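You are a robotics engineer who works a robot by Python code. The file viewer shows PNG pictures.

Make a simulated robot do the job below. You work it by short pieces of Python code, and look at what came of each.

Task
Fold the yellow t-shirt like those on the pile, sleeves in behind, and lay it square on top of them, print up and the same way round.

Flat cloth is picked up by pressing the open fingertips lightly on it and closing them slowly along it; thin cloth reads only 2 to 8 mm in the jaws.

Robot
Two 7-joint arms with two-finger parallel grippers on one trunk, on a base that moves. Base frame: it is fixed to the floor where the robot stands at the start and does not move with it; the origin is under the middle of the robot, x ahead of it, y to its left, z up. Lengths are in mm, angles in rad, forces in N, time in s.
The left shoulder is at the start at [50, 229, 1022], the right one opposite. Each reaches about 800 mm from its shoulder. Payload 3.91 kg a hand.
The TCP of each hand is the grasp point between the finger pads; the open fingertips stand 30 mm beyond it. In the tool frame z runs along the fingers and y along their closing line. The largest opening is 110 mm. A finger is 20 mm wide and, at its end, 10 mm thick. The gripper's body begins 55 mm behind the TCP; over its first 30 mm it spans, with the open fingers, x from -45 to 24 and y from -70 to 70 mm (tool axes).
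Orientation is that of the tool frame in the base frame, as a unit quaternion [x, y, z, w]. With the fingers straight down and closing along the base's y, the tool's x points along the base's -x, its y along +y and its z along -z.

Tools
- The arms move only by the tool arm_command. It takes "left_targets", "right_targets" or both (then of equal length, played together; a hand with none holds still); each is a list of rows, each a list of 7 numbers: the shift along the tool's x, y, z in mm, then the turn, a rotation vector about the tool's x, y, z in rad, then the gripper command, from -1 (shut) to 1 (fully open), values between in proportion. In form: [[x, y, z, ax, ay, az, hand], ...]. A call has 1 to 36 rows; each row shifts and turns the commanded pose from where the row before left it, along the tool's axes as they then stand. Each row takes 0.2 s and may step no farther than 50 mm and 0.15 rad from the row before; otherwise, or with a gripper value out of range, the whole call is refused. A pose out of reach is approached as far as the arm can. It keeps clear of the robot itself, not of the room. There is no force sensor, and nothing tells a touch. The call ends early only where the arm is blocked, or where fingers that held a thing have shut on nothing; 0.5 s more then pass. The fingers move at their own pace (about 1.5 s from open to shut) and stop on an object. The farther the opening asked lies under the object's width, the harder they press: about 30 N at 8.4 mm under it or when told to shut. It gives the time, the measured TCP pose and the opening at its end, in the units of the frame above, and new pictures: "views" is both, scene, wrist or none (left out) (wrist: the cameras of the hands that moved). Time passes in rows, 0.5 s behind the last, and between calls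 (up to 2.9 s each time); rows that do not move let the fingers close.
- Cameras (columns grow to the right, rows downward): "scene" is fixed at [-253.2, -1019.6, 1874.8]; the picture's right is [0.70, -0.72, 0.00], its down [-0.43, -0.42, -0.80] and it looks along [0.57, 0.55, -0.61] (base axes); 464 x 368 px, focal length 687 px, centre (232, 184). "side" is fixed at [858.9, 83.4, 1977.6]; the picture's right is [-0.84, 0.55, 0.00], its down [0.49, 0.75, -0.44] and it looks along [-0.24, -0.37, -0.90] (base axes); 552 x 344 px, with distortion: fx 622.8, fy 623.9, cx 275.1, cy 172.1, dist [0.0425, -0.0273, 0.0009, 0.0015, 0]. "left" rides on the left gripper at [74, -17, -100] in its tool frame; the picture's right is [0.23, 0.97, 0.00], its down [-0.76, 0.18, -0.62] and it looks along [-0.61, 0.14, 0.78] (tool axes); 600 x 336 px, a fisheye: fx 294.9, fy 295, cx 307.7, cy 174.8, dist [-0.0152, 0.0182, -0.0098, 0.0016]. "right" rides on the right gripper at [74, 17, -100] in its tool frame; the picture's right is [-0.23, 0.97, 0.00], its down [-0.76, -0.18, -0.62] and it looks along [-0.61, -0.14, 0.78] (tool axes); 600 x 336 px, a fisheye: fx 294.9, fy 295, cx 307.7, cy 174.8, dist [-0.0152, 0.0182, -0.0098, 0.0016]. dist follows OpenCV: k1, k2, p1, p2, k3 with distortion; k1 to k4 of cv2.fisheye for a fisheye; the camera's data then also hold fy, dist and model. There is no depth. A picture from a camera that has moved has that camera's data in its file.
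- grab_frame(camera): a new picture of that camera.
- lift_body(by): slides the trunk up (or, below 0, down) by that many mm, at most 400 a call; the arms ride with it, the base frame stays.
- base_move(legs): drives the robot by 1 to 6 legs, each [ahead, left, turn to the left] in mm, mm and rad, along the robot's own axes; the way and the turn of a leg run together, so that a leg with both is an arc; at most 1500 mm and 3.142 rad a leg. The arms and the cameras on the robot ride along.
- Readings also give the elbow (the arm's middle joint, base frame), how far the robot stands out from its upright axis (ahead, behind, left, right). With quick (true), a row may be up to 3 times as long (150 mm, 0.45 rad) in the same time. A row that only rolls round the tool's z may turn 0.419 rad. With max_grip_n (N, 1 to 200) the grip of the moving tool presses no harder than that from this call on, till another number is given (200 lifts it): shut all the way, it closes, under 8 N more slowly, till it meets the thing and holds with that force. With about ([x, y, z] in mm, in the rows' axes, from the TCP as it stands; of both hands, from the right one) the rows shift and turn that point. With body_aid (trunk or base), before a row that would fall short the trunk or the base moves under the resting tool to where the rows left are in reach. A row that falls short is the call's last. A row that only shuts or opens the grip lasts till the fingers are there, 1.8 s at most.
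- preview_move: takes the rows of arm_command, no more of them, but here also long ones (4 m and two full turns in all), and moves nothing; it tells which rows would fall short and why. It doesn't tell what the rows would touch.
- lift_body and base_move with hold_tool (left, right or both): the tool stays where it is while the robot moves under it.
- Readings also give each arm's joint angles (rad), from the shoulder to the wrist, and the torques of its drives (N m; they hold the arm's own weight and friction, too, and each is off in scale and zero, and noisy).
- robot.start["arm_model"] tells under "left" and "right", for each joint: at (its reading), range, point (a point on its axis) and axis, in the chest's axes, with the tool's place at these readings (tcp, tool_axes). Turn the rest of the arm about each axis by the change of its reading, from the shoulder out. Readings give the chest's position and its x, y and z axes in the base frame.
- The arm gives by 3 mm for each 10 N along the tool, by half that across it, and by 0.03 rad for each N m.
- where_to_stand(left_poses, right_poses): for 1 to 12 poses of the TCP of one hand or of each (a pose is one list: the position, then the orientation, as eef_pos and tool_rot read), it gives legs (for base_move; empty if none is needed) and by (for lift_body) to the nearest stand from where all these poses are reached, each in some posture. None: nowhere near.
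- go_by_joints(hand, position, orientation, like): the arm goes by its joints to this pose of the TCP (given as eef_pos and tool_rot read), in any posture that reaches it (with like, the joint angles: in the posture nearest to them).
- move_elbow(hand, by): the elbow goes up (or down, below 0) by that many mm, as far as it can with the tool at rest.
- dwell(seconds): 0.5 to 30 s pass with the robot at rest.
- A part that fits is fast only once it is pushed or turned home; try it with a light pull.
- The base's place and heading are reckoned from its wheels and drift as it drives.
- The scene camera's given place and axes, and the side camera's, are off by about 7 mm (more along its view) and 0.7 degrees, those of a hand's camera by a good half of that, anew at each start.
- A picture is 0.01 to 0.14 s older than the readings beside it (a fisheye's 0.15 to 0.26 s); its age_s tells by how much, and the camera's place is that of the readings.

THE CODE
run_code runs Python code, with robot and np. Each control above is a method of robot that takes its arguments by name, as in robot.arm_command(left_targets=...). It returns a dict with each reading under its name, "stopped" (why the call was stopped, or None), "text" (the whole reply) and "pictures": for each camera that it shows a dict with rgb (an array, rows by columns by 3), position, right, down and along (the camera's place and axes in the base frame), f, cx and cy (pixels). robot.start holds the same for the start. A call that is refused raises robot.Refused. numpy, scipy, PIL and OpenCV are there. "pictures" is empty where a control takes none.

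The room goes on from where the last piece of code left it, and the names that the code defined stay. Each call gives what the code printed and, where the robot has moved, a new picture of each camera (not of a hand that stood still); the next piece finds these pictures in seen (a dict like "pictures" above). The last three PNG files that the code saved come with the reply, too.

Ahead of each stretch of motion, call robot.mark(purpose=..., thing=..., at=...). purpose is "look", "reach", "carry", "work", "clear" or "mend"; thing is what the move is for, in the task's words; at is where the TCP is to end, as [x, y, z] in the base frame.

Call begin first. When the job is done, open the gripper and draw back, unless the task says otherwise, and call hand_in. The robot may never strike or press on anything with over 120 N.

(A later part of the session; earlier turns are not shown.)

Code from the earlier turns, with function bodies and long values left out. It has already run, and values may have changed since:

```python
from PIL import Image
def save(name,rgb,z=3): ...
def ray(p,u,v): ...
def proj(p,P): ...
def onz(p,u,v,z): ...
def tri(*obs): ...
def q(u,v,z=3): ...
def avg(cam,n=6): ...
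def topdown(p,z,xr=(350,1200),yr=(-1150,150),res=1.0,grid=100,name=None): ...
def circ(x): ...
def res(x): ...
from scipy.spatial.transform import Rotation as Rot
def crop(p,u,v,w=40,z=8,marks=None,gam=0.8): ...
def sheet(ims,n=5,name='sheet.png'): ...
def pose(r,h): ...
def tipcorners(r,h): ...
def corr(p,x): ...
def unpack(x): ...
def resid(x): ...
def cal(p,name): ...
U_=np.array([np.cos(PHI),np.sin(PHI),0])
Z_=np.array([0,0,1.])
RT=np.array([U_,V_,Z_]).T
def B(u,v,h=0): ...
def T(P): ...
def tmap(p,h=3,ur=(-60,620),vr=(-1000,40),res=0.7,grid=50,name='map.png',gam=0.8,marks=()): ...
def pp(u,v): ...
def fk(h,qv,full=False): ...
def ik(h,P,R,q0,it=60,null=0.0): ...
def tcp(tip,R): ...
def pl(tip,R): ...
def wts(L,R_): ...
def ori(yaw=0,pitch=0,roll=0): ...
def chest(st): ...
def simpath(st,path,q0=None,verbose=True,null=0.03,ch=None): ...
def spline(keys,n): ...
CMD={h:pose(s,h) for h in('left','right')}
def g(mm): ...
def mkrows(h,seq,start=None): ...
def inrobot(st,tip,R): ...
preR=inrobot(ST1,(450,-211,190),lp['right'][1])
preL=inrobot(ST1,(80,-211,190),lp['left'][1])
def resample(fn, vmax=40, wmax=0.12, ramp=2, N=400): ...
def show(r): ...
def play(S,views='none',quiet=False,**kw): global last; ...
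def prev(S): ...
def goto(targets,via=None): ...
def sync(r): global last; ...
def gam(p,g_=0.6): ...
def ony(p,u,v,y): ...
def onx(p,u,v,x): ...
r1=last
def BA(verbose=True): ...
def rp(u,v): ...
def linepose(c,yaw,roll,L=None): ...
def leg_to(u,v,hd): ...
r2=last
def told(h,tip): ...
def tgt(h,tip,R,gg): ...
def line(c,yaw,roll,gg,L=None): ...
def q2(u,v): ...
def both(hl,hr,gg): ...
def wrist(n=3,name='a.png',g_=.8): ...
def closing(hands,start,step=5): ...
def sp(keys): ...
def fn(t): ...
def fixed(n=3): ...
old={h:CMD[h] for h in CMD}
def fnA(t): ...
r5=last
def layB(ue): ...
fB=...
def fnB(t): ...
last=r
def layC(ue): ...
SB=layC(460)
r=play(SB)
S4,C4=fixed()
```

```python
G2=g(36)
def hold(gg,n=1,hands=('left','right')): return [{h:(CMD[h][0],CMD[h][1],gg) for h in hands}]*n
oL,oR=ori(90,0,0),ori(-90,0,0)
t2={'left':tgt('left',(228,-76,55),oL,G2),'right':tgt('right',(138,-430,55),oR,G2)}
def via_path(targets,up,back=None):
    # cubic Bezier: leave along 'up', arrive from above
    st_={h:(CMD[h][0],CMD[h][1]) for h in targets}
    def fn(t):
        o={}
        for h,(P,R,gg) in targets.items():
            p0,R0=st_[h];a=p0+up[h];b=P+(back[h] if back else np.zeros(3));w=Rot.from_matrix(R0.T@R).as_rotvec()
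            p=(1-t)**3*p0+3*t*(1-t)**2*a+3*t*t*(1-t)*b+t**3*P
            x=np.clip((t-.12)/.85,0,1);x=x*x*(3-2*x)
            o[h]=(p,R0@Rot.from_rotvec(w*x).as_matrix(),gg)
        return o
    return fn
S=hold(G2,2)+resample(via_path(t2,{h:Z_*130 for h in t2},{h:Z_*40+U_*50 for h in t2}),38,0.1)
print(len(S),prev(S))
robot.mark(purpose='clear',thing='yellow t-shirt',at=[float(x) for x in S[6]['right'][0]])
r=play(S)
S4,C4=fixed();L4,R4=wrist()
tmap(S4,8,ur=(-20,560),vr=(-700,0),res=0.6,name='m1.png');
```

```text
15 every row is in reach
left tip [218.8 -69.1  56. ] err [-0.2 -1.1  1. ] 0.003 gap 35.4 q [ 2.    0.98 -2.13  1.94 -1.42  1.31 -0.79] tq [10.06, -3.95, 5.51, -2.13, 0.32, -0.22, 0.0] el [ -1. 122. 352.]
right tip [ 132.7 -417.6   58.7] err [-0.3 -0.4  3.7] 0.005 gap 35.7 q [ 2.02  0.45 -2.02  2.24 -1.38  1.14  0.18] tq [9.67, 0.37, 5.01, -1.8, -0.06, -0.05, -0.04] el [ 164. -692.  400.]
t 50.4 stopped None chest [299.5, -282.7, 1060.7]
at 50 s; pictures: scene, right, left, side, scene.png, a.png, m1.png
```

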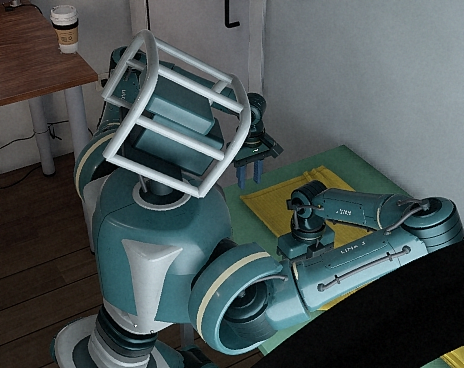

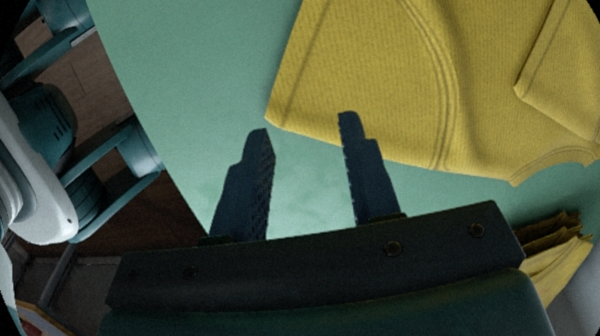

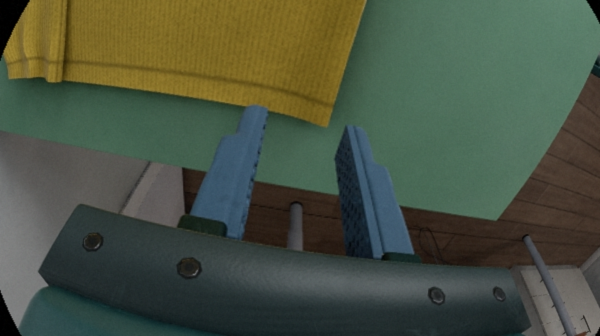

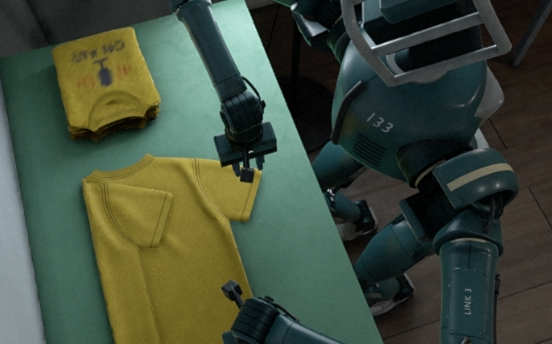

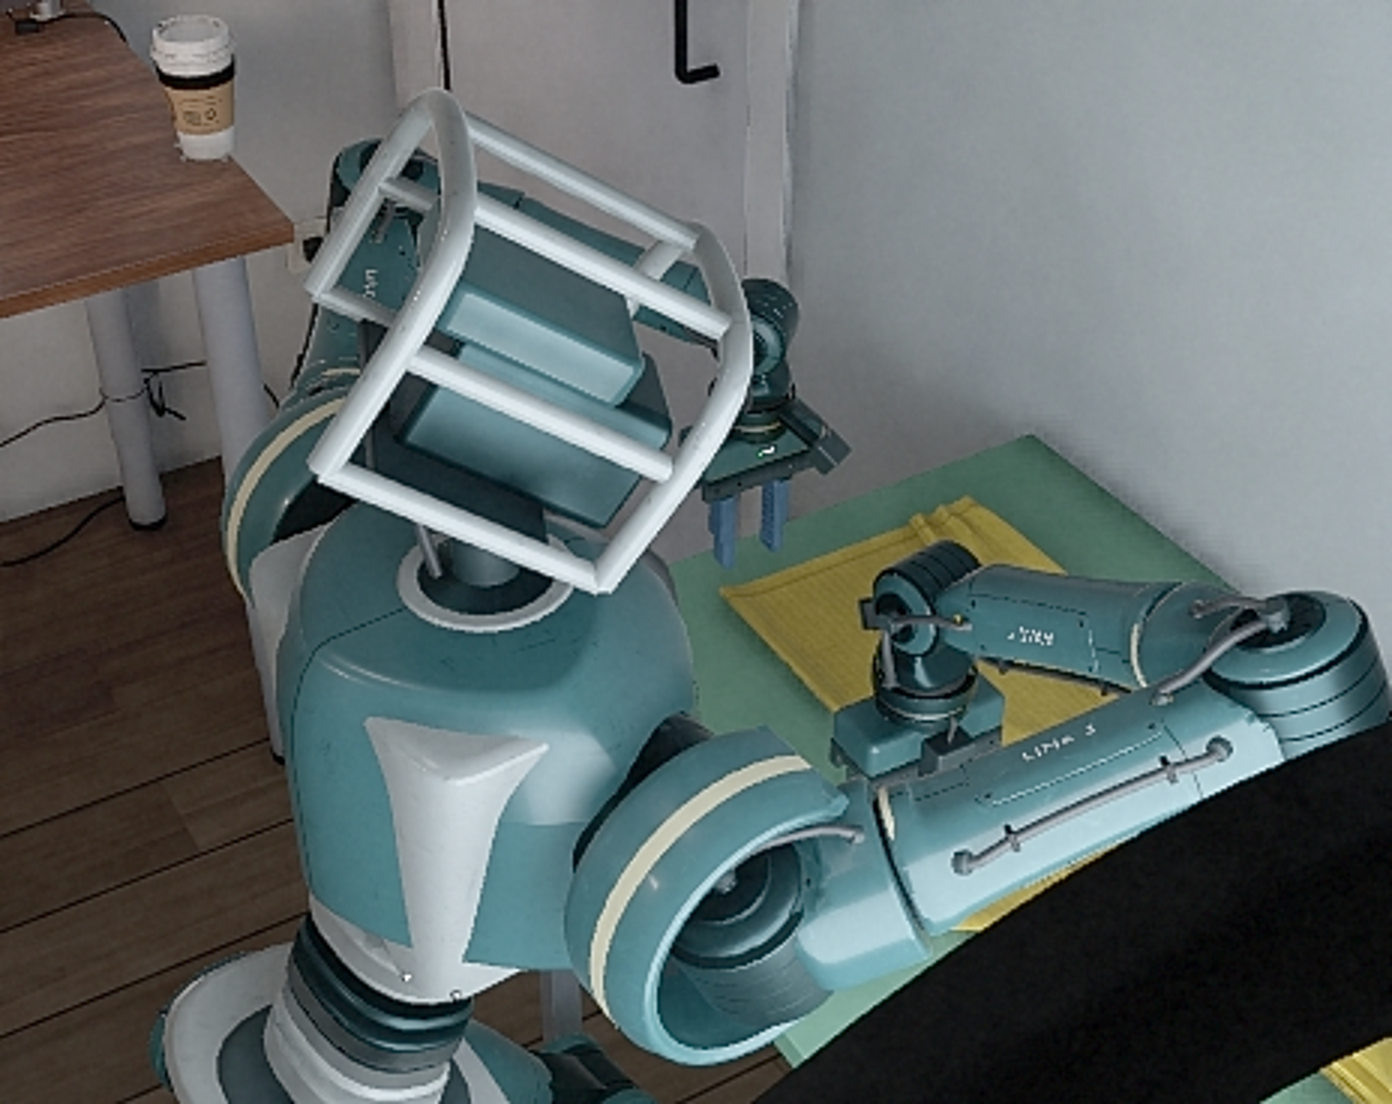

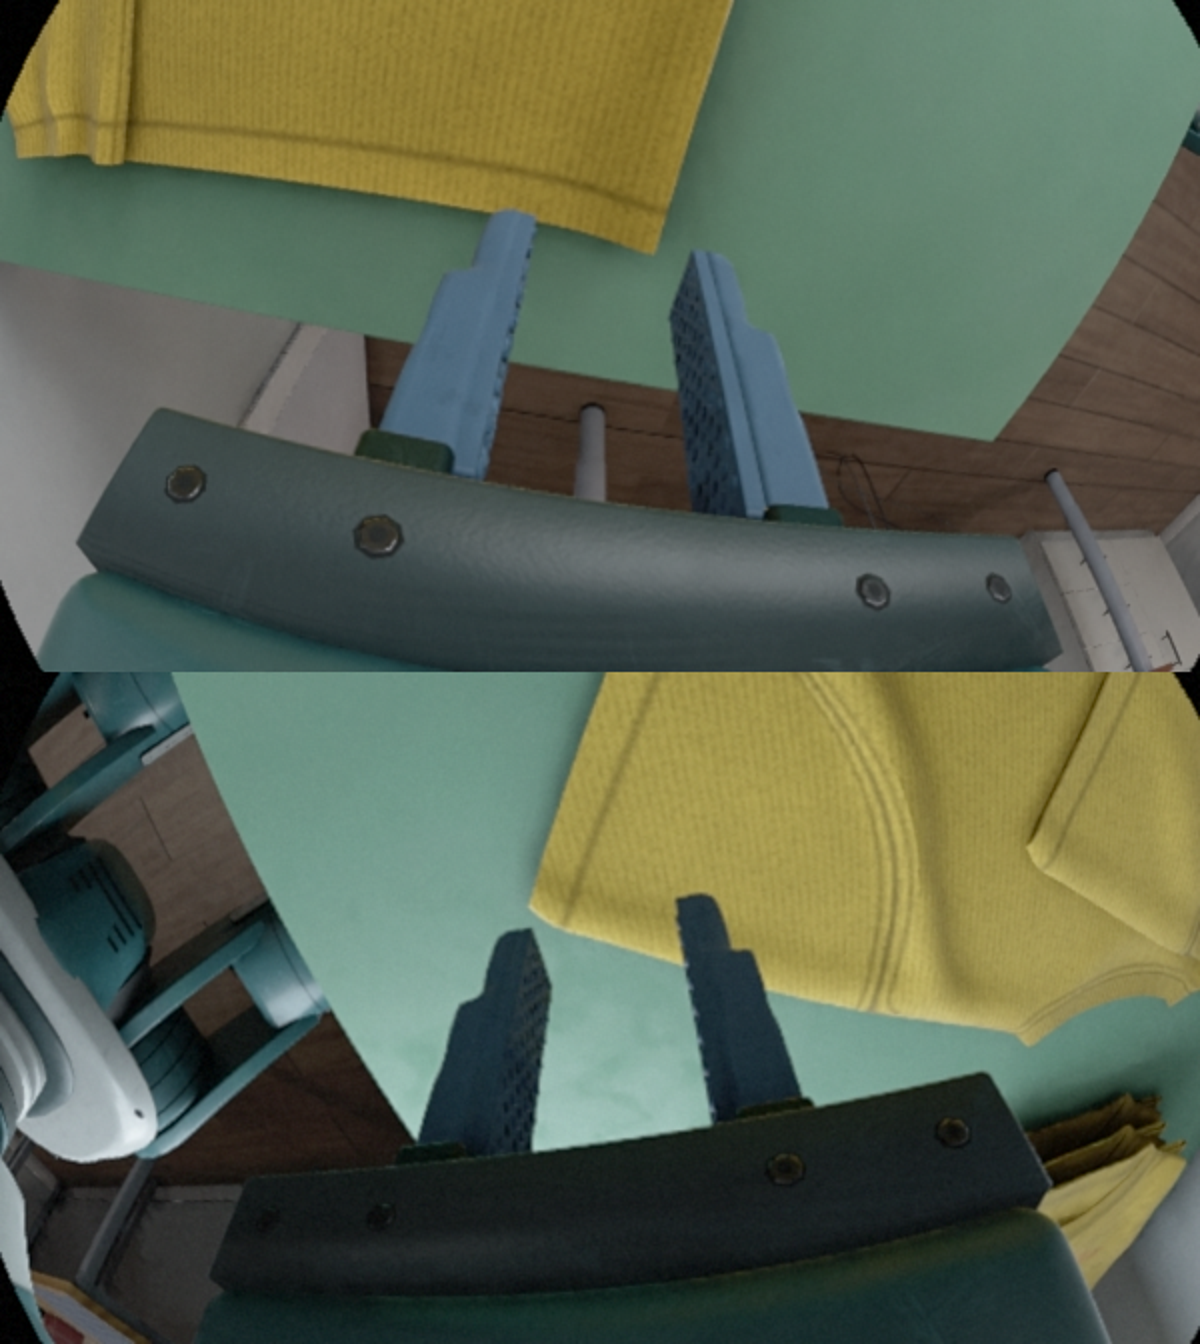

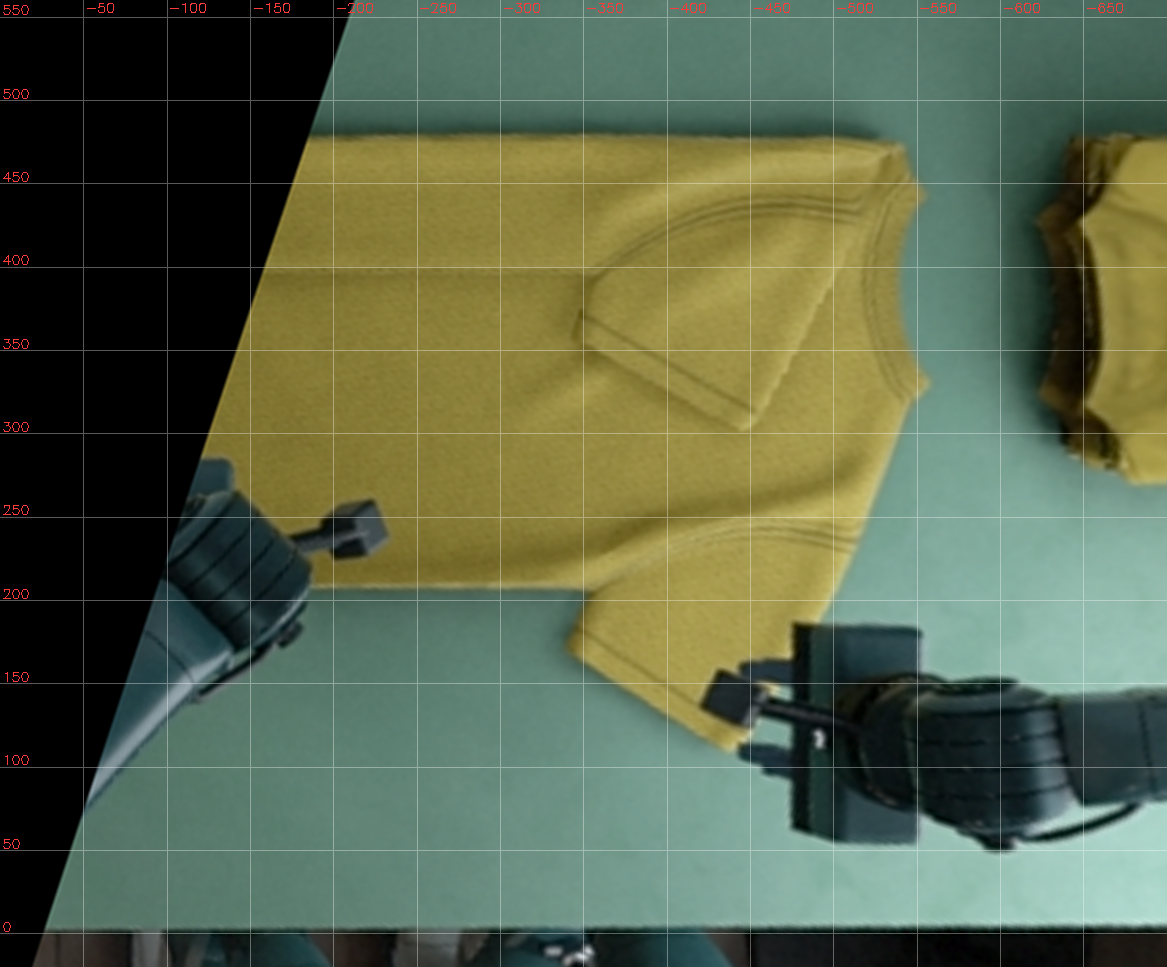

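```python
r8=last
for h,pre in(('left',preL),('right',preR)):
    pm,Rm=pose(r5,h);W2=Rm@old[h][1].T
    Rb=np.array(r2['chest axes']).T@np.linalg.inv(np.array(r1['chest axes']).T)
    W1=pose(r2,h)[1]@(Rb@pre[1]).T
    for nm,W in(('none',np.eye(3)),('lift',W2),('both',W2@W1)):
        ps=pm if nm=='none' else old[h][0]+[0,0,190]
        pi=ps+W.T@(CMD[h][0]-pm);Ri=W.T@CMD[h][1];p,R=pose(r8,h)
        print(h,nm,Rot.from_matrix(W).as_rotvec().round(4),((p-pi)@RT).round(1),Rot.from_matrix(R@Ri.T).as_rotvec().round(4))
a=tmap(L4,5,ur=(150,500),vr=(-200,20),res=0.33,grid=25,name=None,marks=[T(x) for x in tipcorners(r8,'left')])
b=tmap(R4,5,ur=(50,400),vr=(-580,-360),res=0.33,grid=25,name=None,marks=[T(x) for x in tipcorners(r8,'right')])
Image.fromarray(np.hstack([a,b])).save('m1.png')
tmap(C4,5,ur=(-20,560),vr=(-300,20),res=0.6,name='m2.png');
```

```text
left none [0. 0. 0.] [-0.2 -1.1  1. ] [0.002 0.001 0.002]
left lift [ 0.001 -0.001  0.   ] [ 0.5 -0.5  0.7] [0.002 0.    0.002]
left both [ 0.003 -0.     0.002] [-0.4  0.3  1.1] [0.004 0.001 0.004]
right none [0. 0. 0.] [-0.3 -0.4  3.7] [0.002 0.004 0.002]
right lift [-0.005 -0.003 -0.004] [ 0.7 -0.1  0.4] [-0.003  0.001 -0.003]
right both [-0.001 -0.002 -0.005] [0.1 0.9 1.1] [ 0.001  0.002 -0.004]
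at 50 s; pictures: m1.png, m2.png
```

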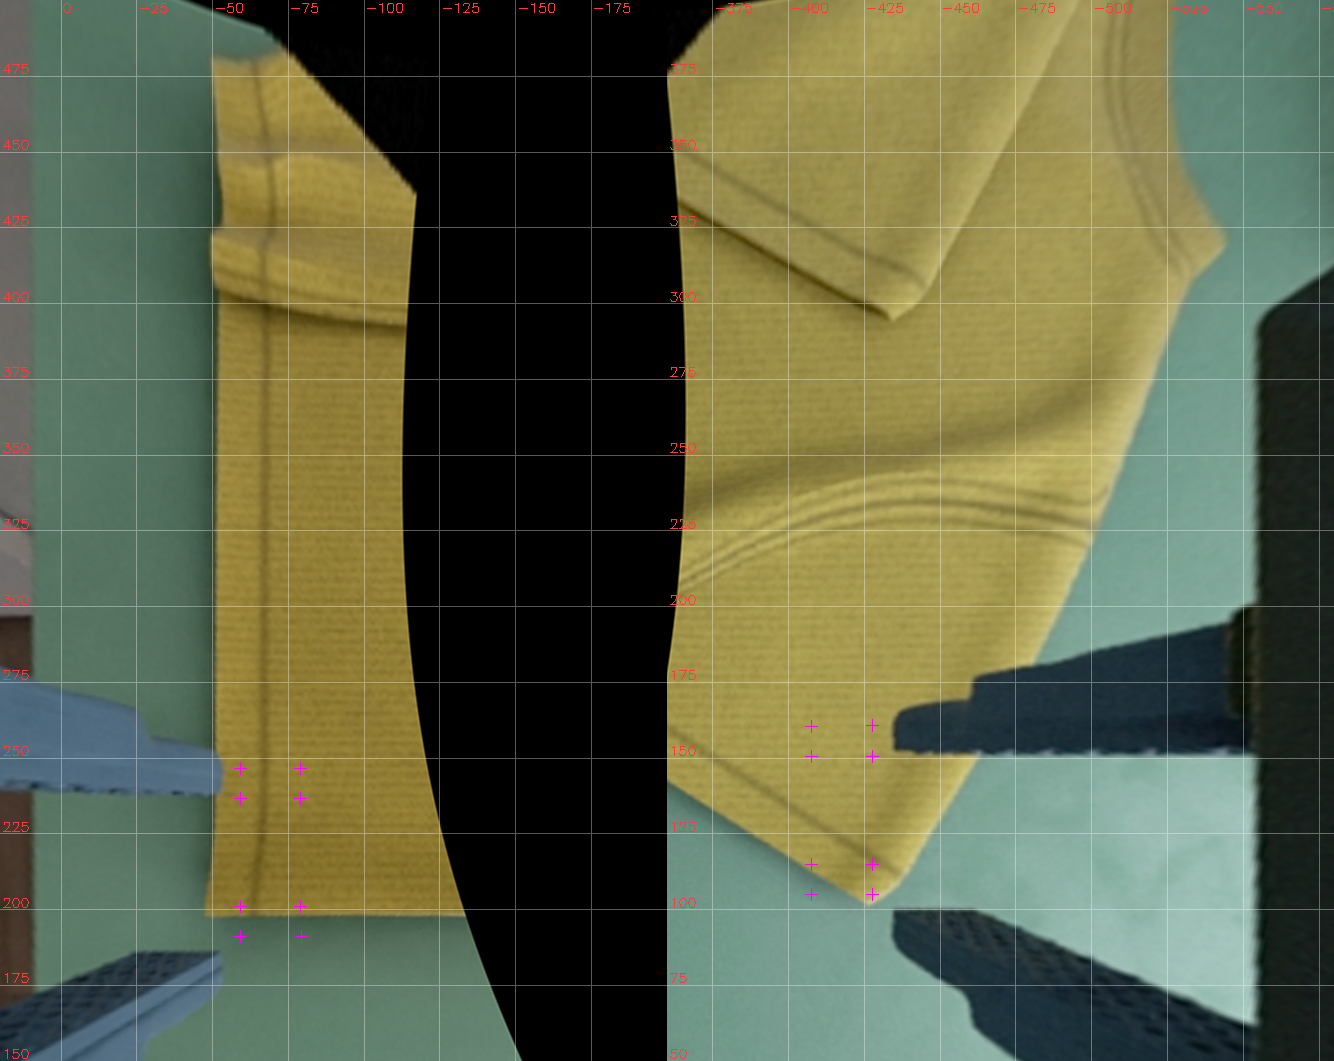

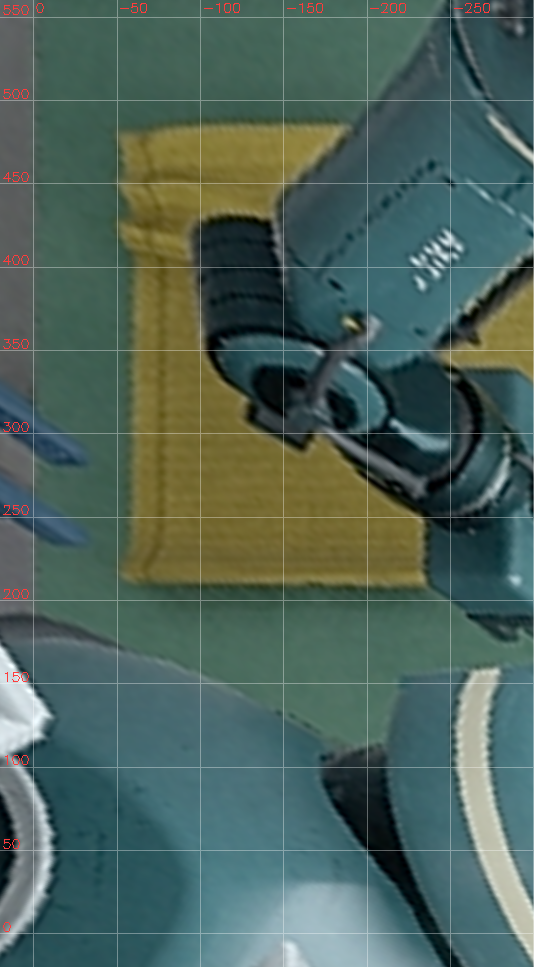

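```python
for h in('left','right'):
    pm,Rm=pose(r5,h);W=Rm@old[h][1].T
    CMD[h]=(old[h][0]+[0,0,190]+W.T@(CMD[h][0]-pm),W.T@CMD[h][1])
def raw(tip,R,gg): return (tcp(tip,R),R,gg)
oL,oR=ori(90,0,4),ori(-90,0,-4)
t2={'left':raw((207,-65,0.5),oL,G2),'right':raw((119,-422,0.5),oR,G2)}
S=resample(via_path(t2,{h:-Z_*10 for h in t2},{h:Z_*25 for h in t2}),14,0.1,ramp=2);print(len(S))
robot.mark(purpose='reach',thing='yellow t-shirt',at=[float(x) for x in t2['right'][0]])
r=play(S)
L4,R4=wrist()
```

```text
7
left tip [207.6 -65.8   5.2] err [ 0.8 -0.7  4.7] 0.007 gap 35.7 q [ 1.86  1.05 -2.12  2.02 -1.62  1.2  -0.72] tq [6.35, -2.75, 3.97, -1.0, 0.16, -0.63, 0.01] el [-10. 132. 322.]
right tip [ 119.7 -422.2    3. ] err [ 0.8 -0.2  2.5] 0.006 gap 35.4 q [ 1.94  0.37 -2.15  2.31 -1.66  1.05  0.4 ] tq [7.5, -0.47, 3.14, -0.91, 0.03, -0.16, -0.01] el [ 179. -668.  380.]
t 52.2 stopped None chest [298.8, -283.0, 1060.9]
at 52 s; pictures: scene, right, left, side, a.png
```

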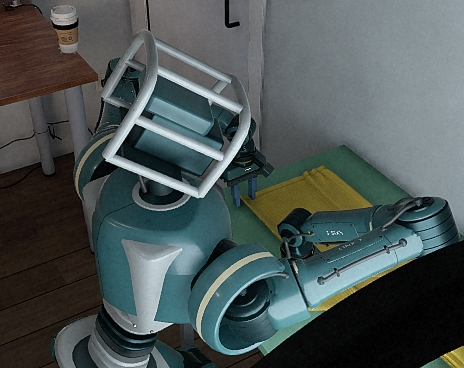

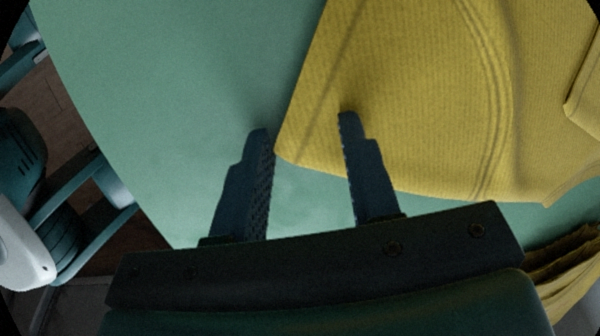

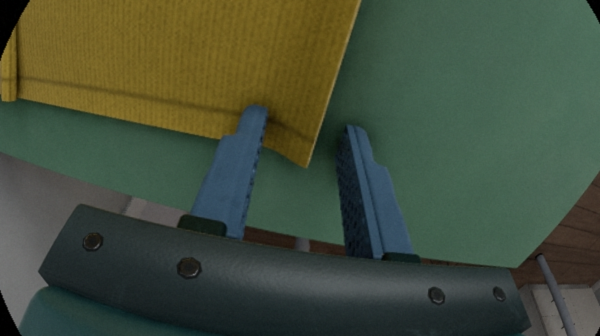

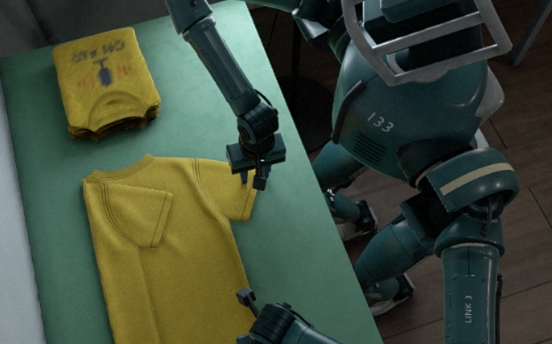

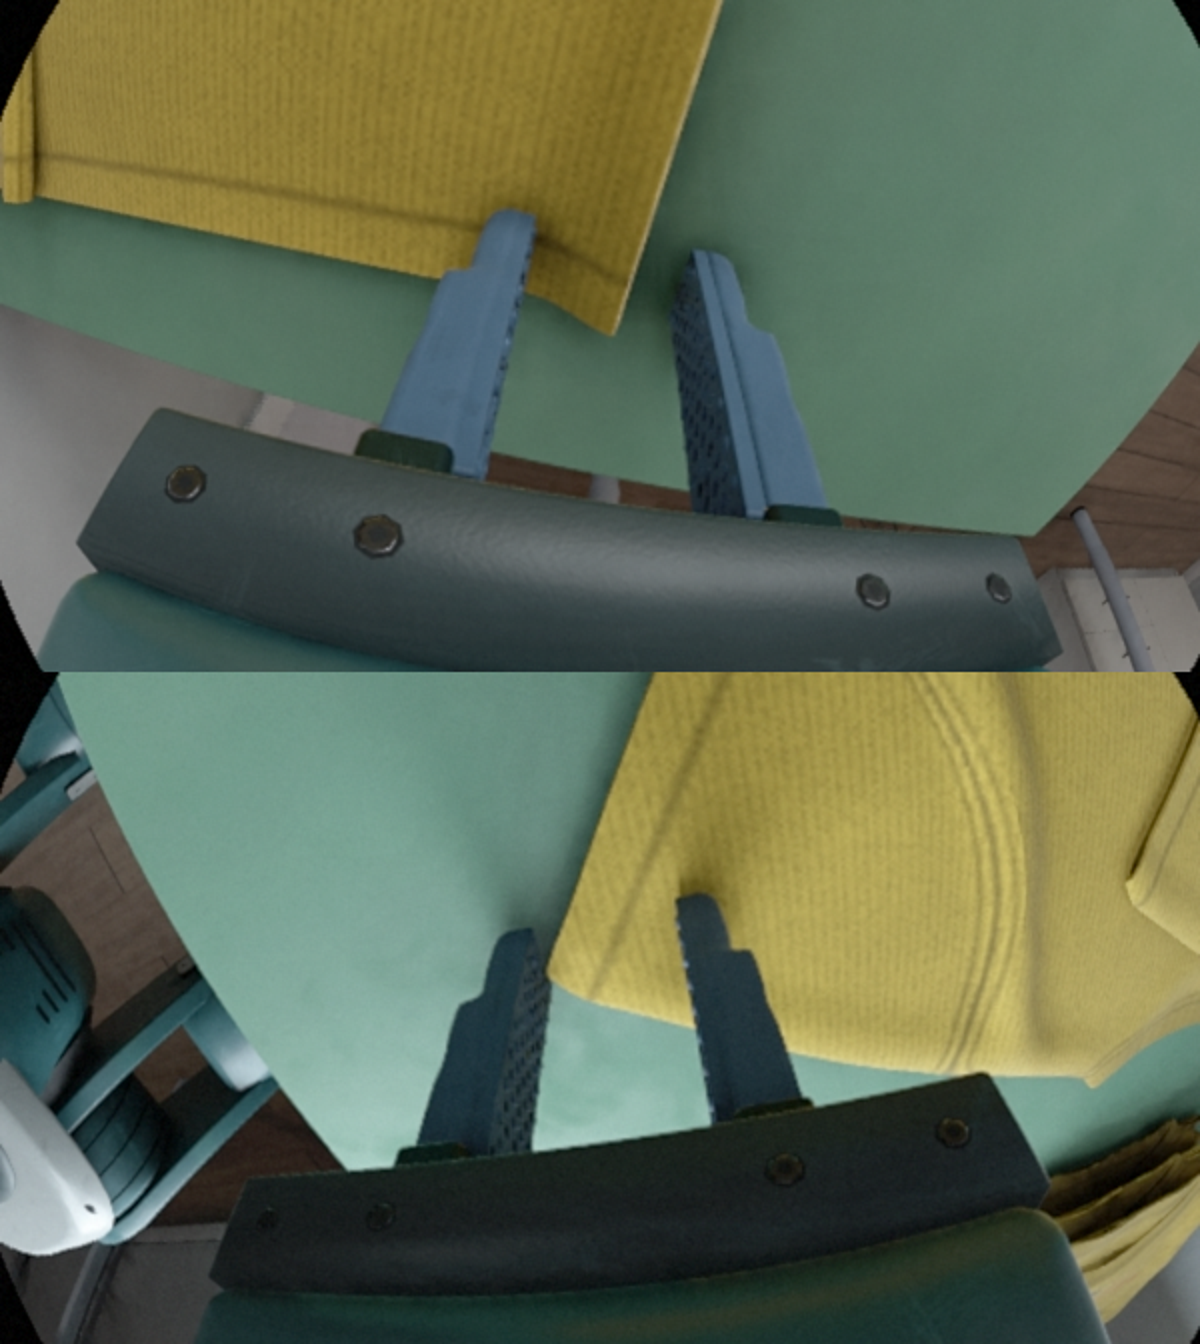

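```python
base={h:CMD[h] for h in CMD};S=[]
for gap,sh in [(31,2.5),(26,5),(21,7.5),(16,11),(0,14),(0,15.5),(0,15.5)]:
    S.append({h:(base[h][0]+U_*sh+Z_*(sh*0.07+(1.2*min(1,sh/5) if h=='left' else 0)),base[h][1],g(gap)) for h in base})
robot.mark(purpose='reach',thing='yellow t-shirt',at=[float(x) for x in S[-1]['right'][0]])
r=play(S)
L4,R4=wrist();S4=cal(avg('side',3),'side')
tmap(S4,8,ur=(-20,560),vr=(-700,0),res=0.6,name='m1.png');
```

```text
left tip [222.6 -66.1   5.7] err [ 0.1 -1.   2.9] 0.004 gap 2.7 q [ 1.84  1.02 -2.1   1.97 -1.61  1.19 -0.74] tq [7.92, -2.04, 4.15, -0.83, -0.1, -0.57, -0.05] el [ -2. 129. 321.]
right tip [ 135.  -422.7    2.9] err [ 0.4 -0.7  1.3] 0.002 gap 3.0 q [ 1.94  0.39 -2.15  2.27 -1.65  1.05  0.35] tq [9.51, 0.73, 4.02, -0.99, -0.12, 0.06, -0.06] el [ 177. -674.  378.]
t 53.9 stopped None chest [298.9, -283.0, 1060.5]
at 54 s; pictures: scene, right, left, side, a.png, m1.png
```

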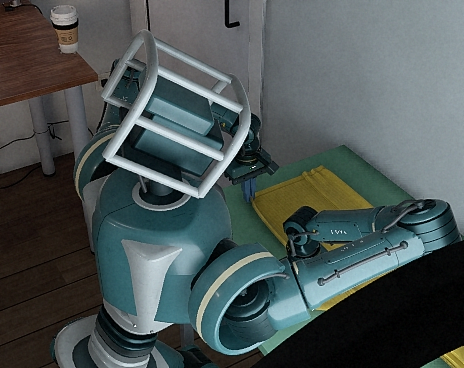

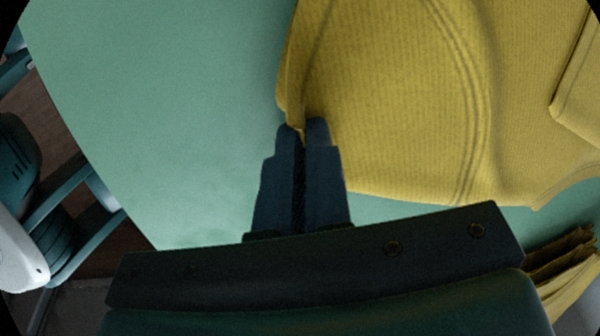

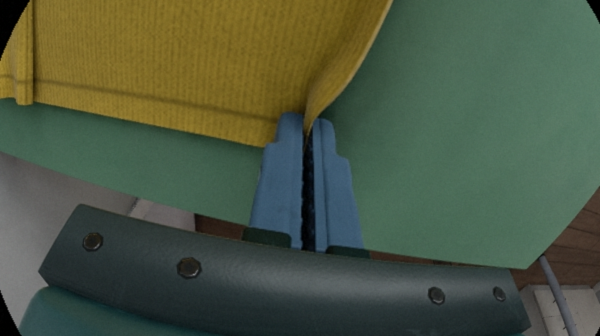

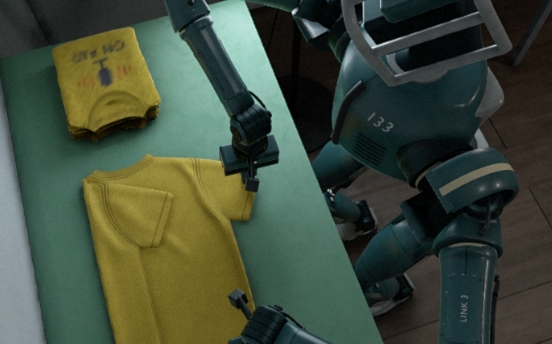

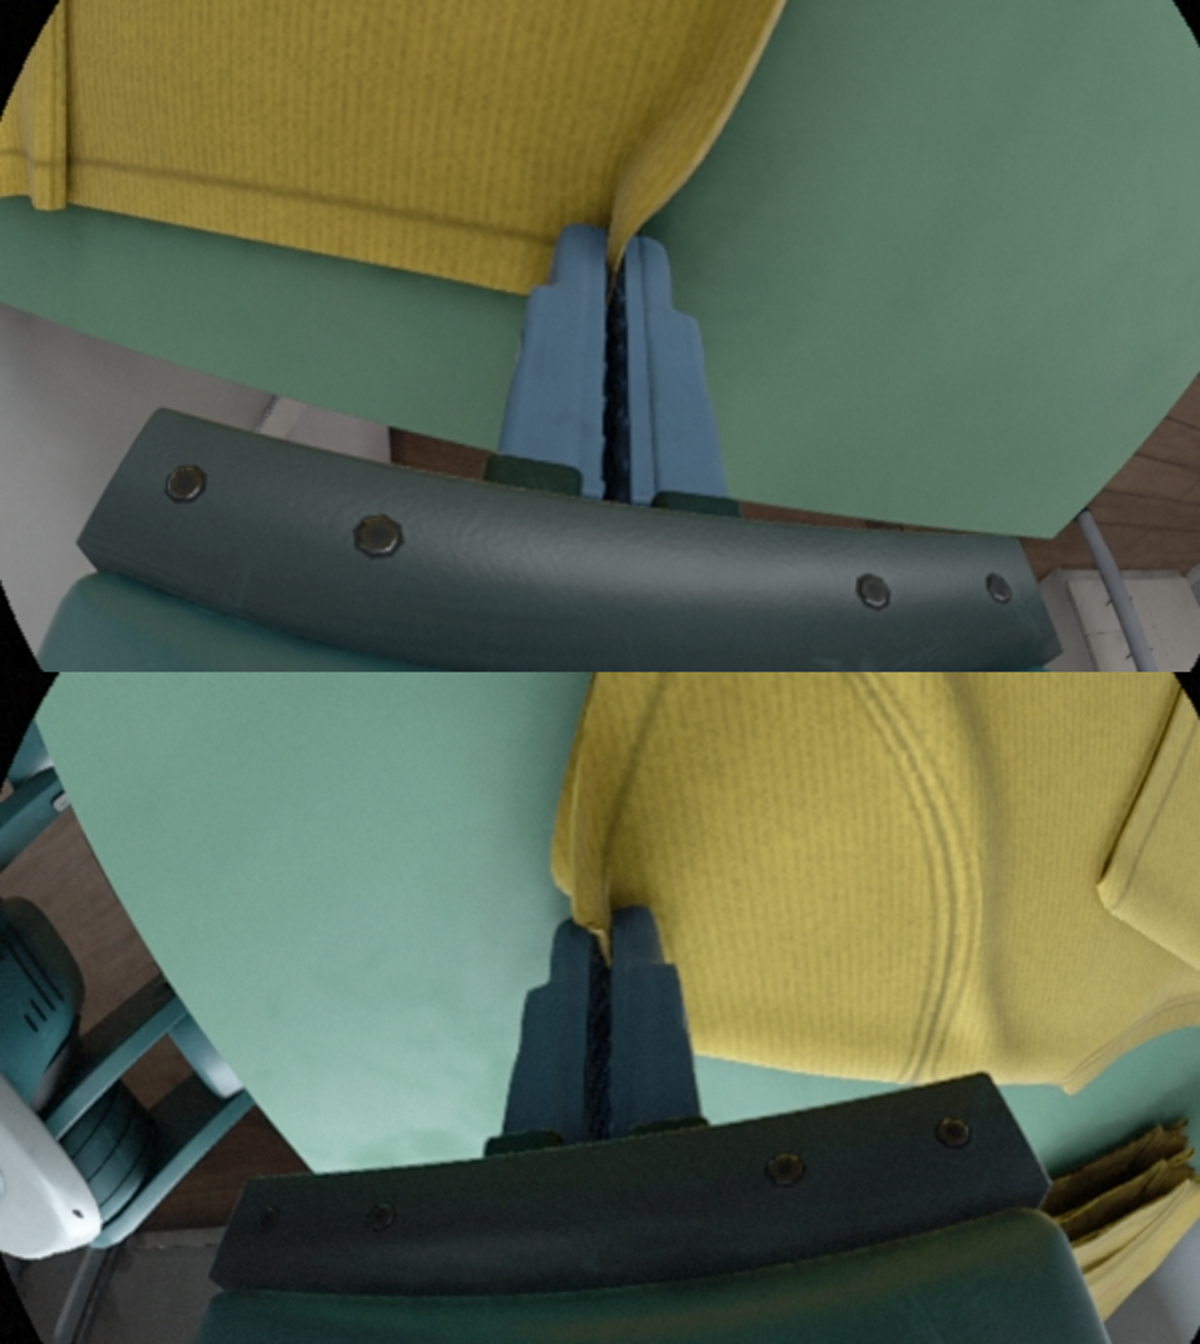

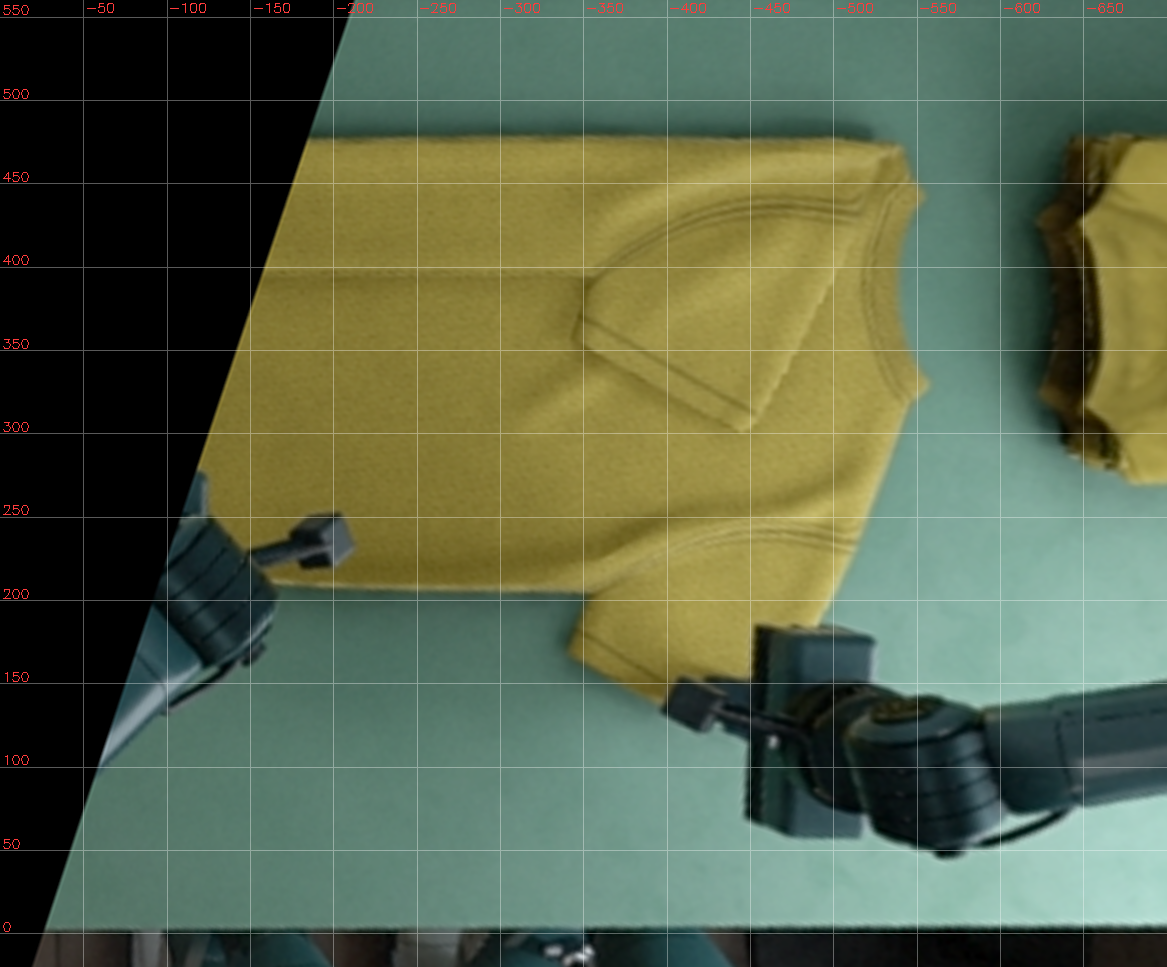

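```python
A={'left':dict(u0=222.6,u1=327,v=-65.5,h0=4,h1=22,b=42,r0=-4,r1=25,yaw=90,sg=-1),'right':dict(u0=134.6,u1=420,v=-422,h0=2,h1=30,b=116,r0=-4,r1=8,yaw=-90,sg=1)}
def arc(th):
    o={};x=(1-np.cos(th))/2
    for h,a in A.items():
        o[h]=raw((a['u0']+(a['u1']-a['u0'])*x,a['v'],a['h0']+(a['h1']-a['h0'])*x+a['b']*np.sin(th)),ori(a['yaw'],0,a['sg']*(a['r0']+(a['r1']-a['r0'])*x)),-1)
    return o
S=resample(lambda t:arc(t*np.radians(145)),22,0.1);print(len(S),prev(S+[arc(np.pi)]))
robot.mark(purpose='work',thing='yellow t-shirt',at=[float(x) for x in arc(np.pi)['right'][0]])
r=play(S)
S4,C4=fixed();L4,R4=wrist()
tmap(S4,12,ur=(100,560),vr=(-700,0),res=0.6,name='m1.png');
```

```text
18 every row is in reach
left tip [317.7 -65.9  44.6] err [ 0.1 -0.3  0.2] 0.003 gap 2.4 q [ 1.7   0.49 -1.99  0.97 -1.14  1.71 -1.24] tq [15.68, -1.33, 4.4, -1.92, 0.26, 0.17, 0.0] el [118.  13. 311.]
right tip [ 394.5 -422.4   94. ] err [ 0.2 -0.4  0. ] 0.005 gap 3.0 q [ 1.8   0.22 -1.94  0.97 -1.12  1.52 -0.8 ] tq [15.5, 0.51, 4.93, -2.24, 0.06, 0.16, 0.03] el [ 195. -619.  345.]
t 57.8 stopped None chest [299.4, -282.8, 1060.6]
at 58 s; pictures: scene, right, left, side, scene.png, a.png, m1.png
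```

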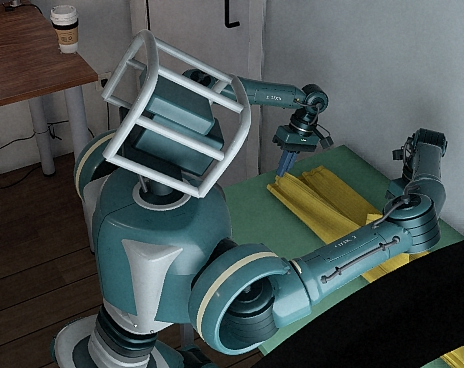

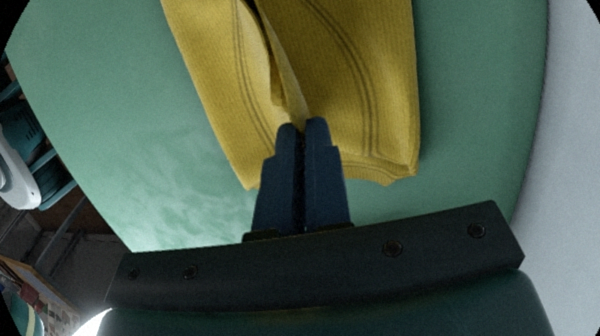

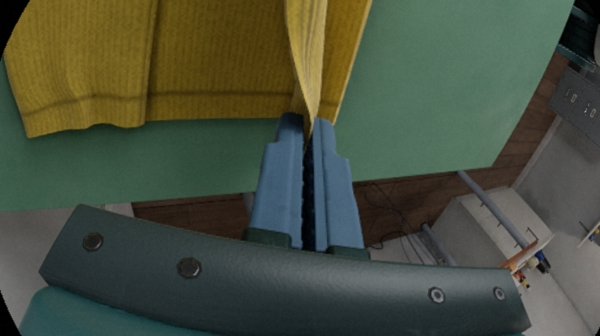

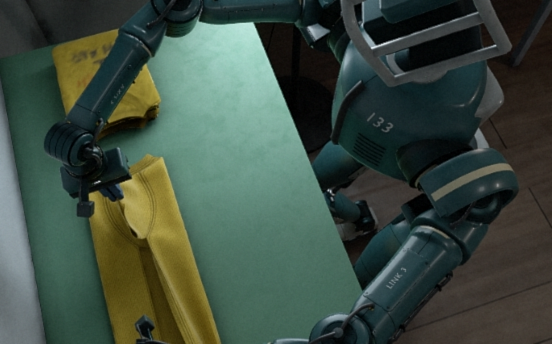

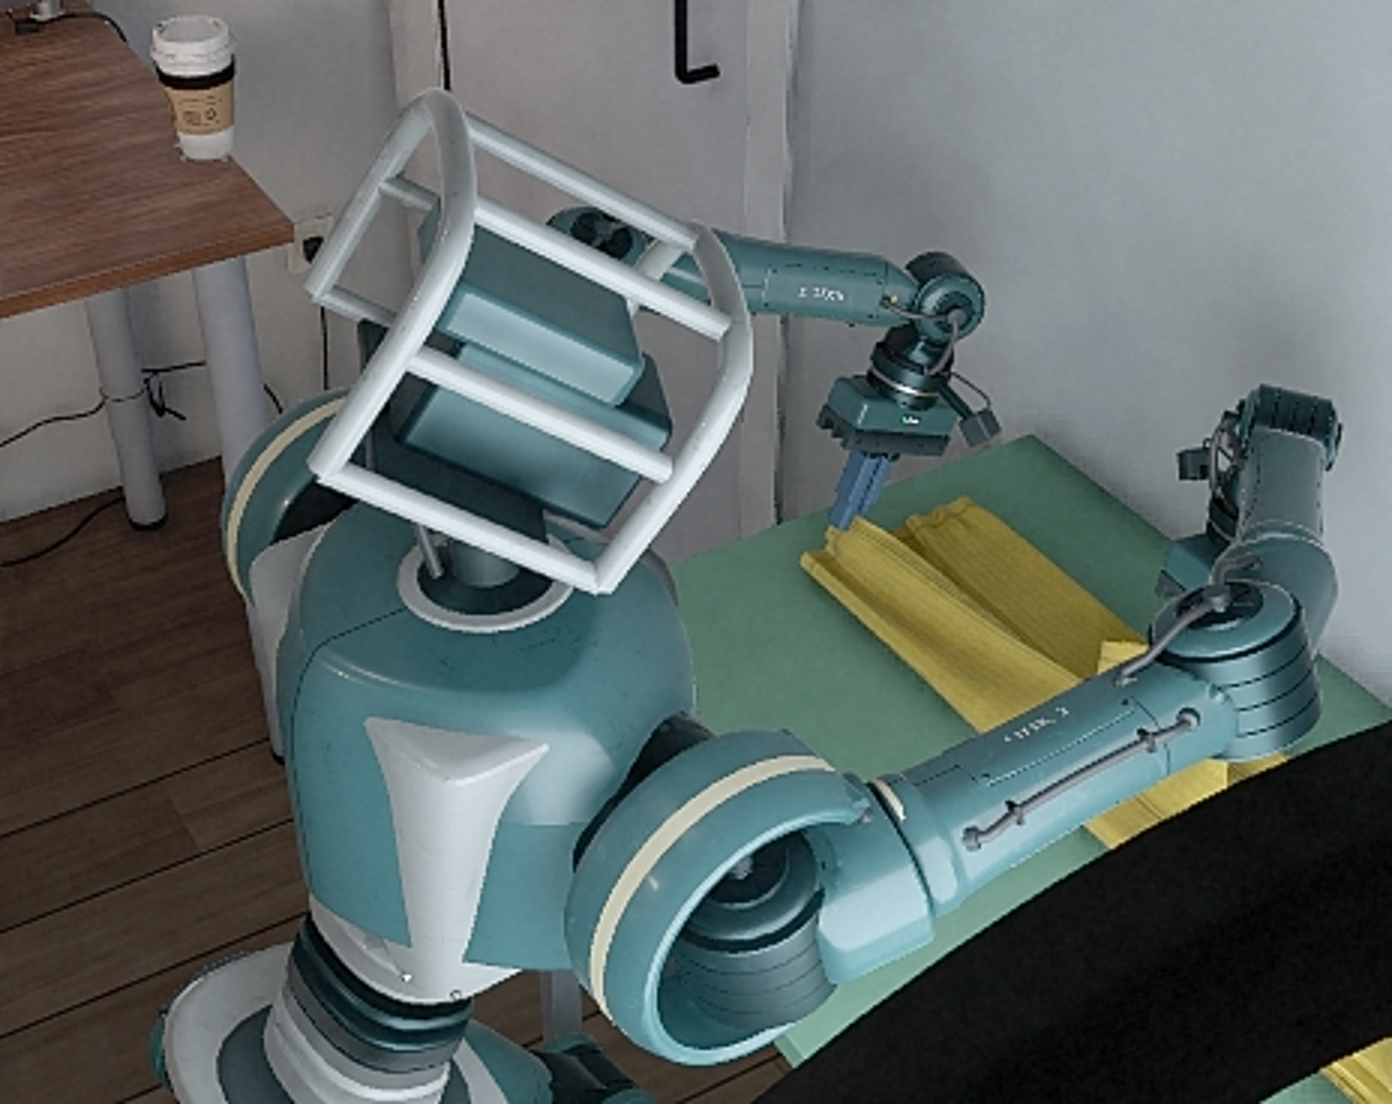

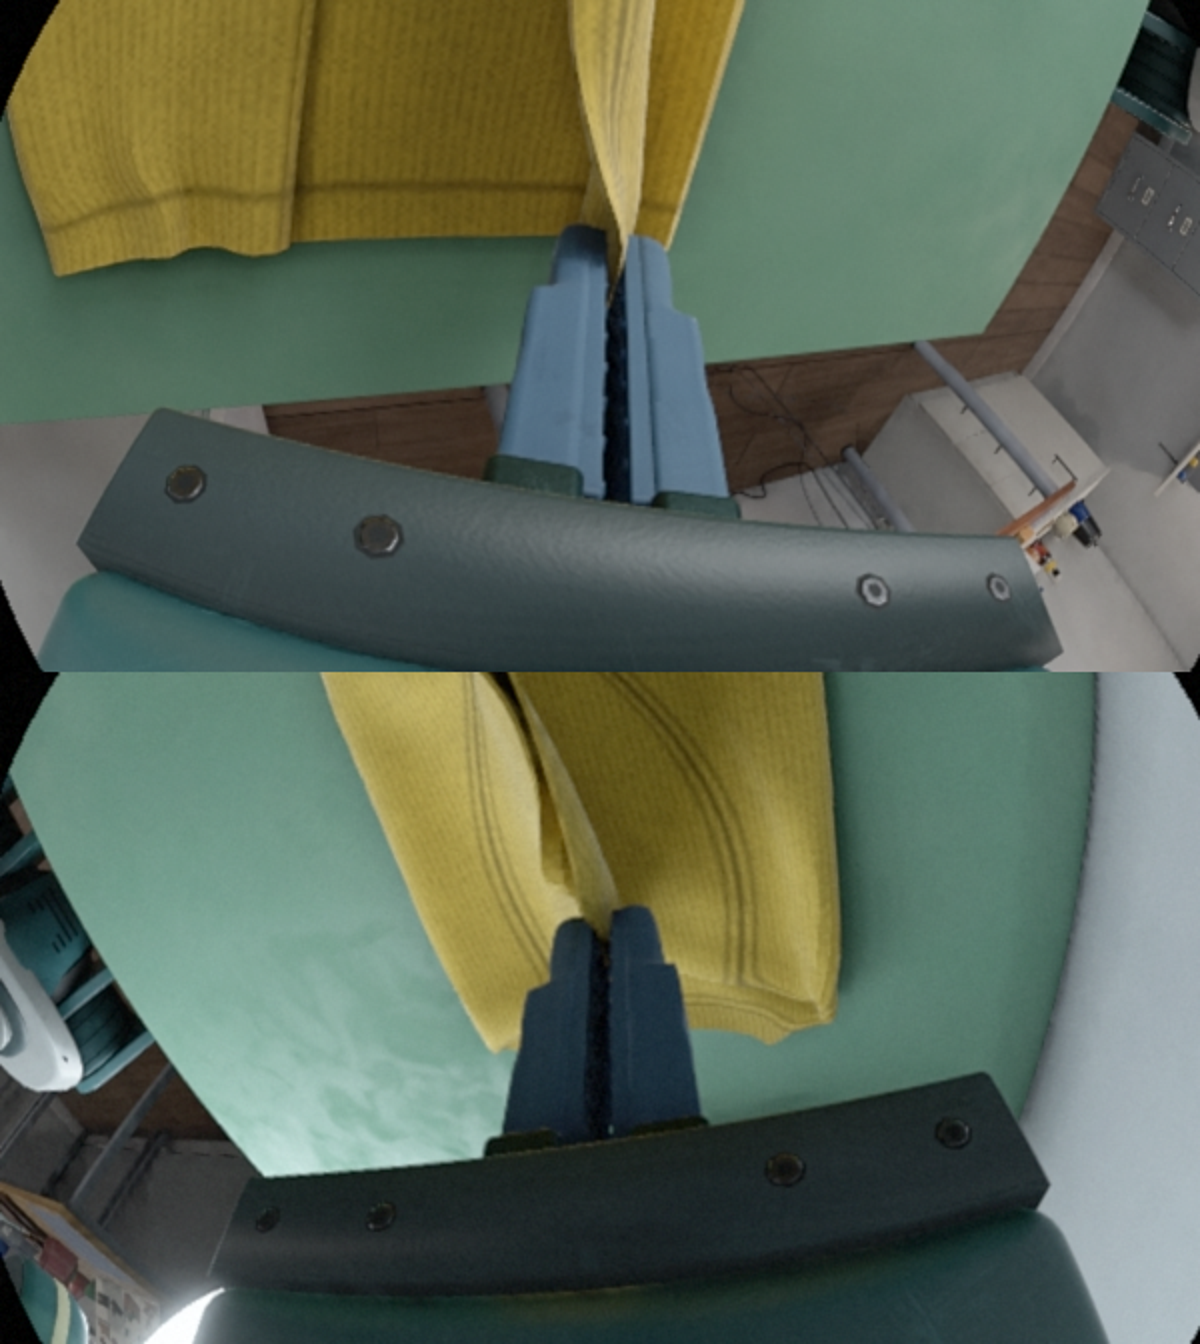

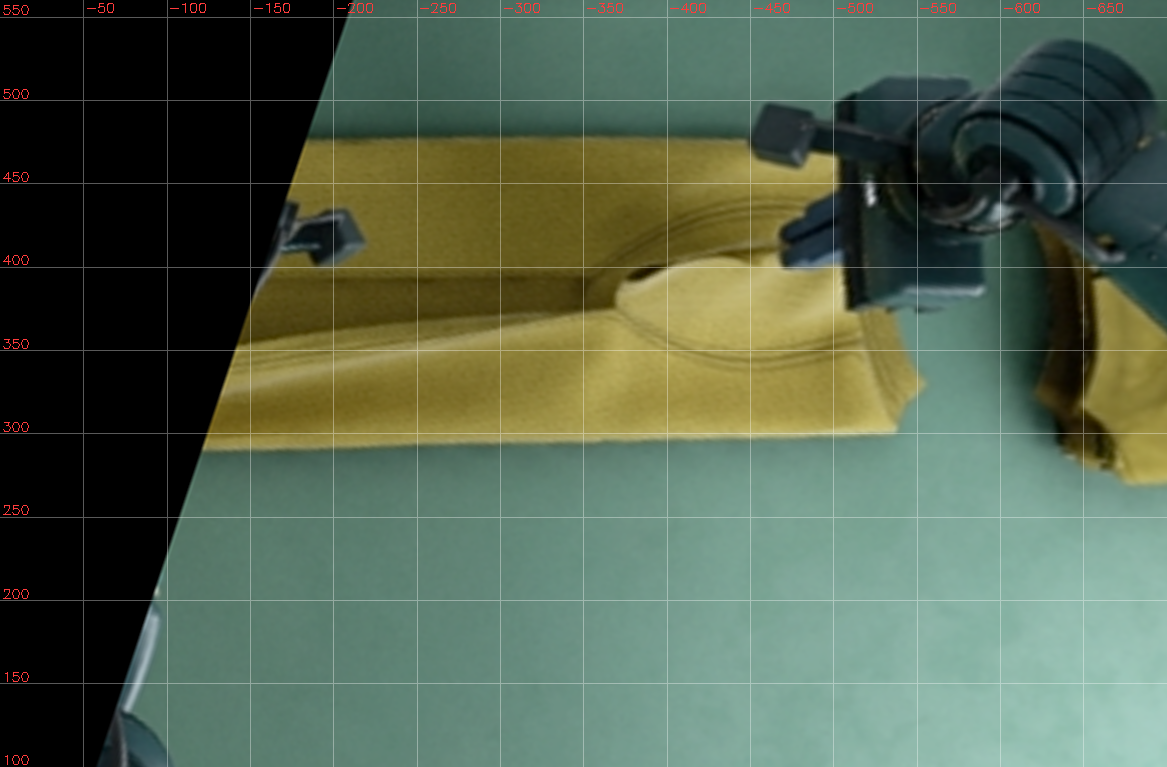

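```python
A['left']['u1']=329
S=resample(lambda t:arc(np.radians(145+35*t)),16,0.1,ramp=1);print(len(S))
robot.mark(purpose='work',thing='yellow t-shirt',at=[float(x) for x in arc(np.pi)['right'][0]])
r=play(S)
S4,C4=fixed();L4,R4=wrist()
tmap(S4,12,ur=(100,560),vr=(-700,0),res=0.6,name='m1.png');
```

```text
6
left tip [328.5 -66.3  22.2] err [-0.6 -0.9  0.2] 0.005 gap 2.4 q [ 1.62  0.39 -2.    0.78 -1.14  1.74 -1.33] tq [16.71, -0.87, 4.11, -2.05, 0.39, 0.16, 0.05] el [133. -14. 290.]
right tip [ 420.7 -422.    29.7] err [ 0.7 -0.1 -0.3] 0.003 gap 3.0 q [ 1.64  0.1  -1.95  0.69 -1.15  1.5  -0.95] tq [15.54, 0.27, 3.92, -2.79, 0.09, 0.14, -0.03] el [ 201. -583.  296.]
t 59.6 stopped None chest [299.4, -282.8, 1060.6]
at 60 s; pictures: scene, right, left, side, scene.png, a.png, m1.png
```

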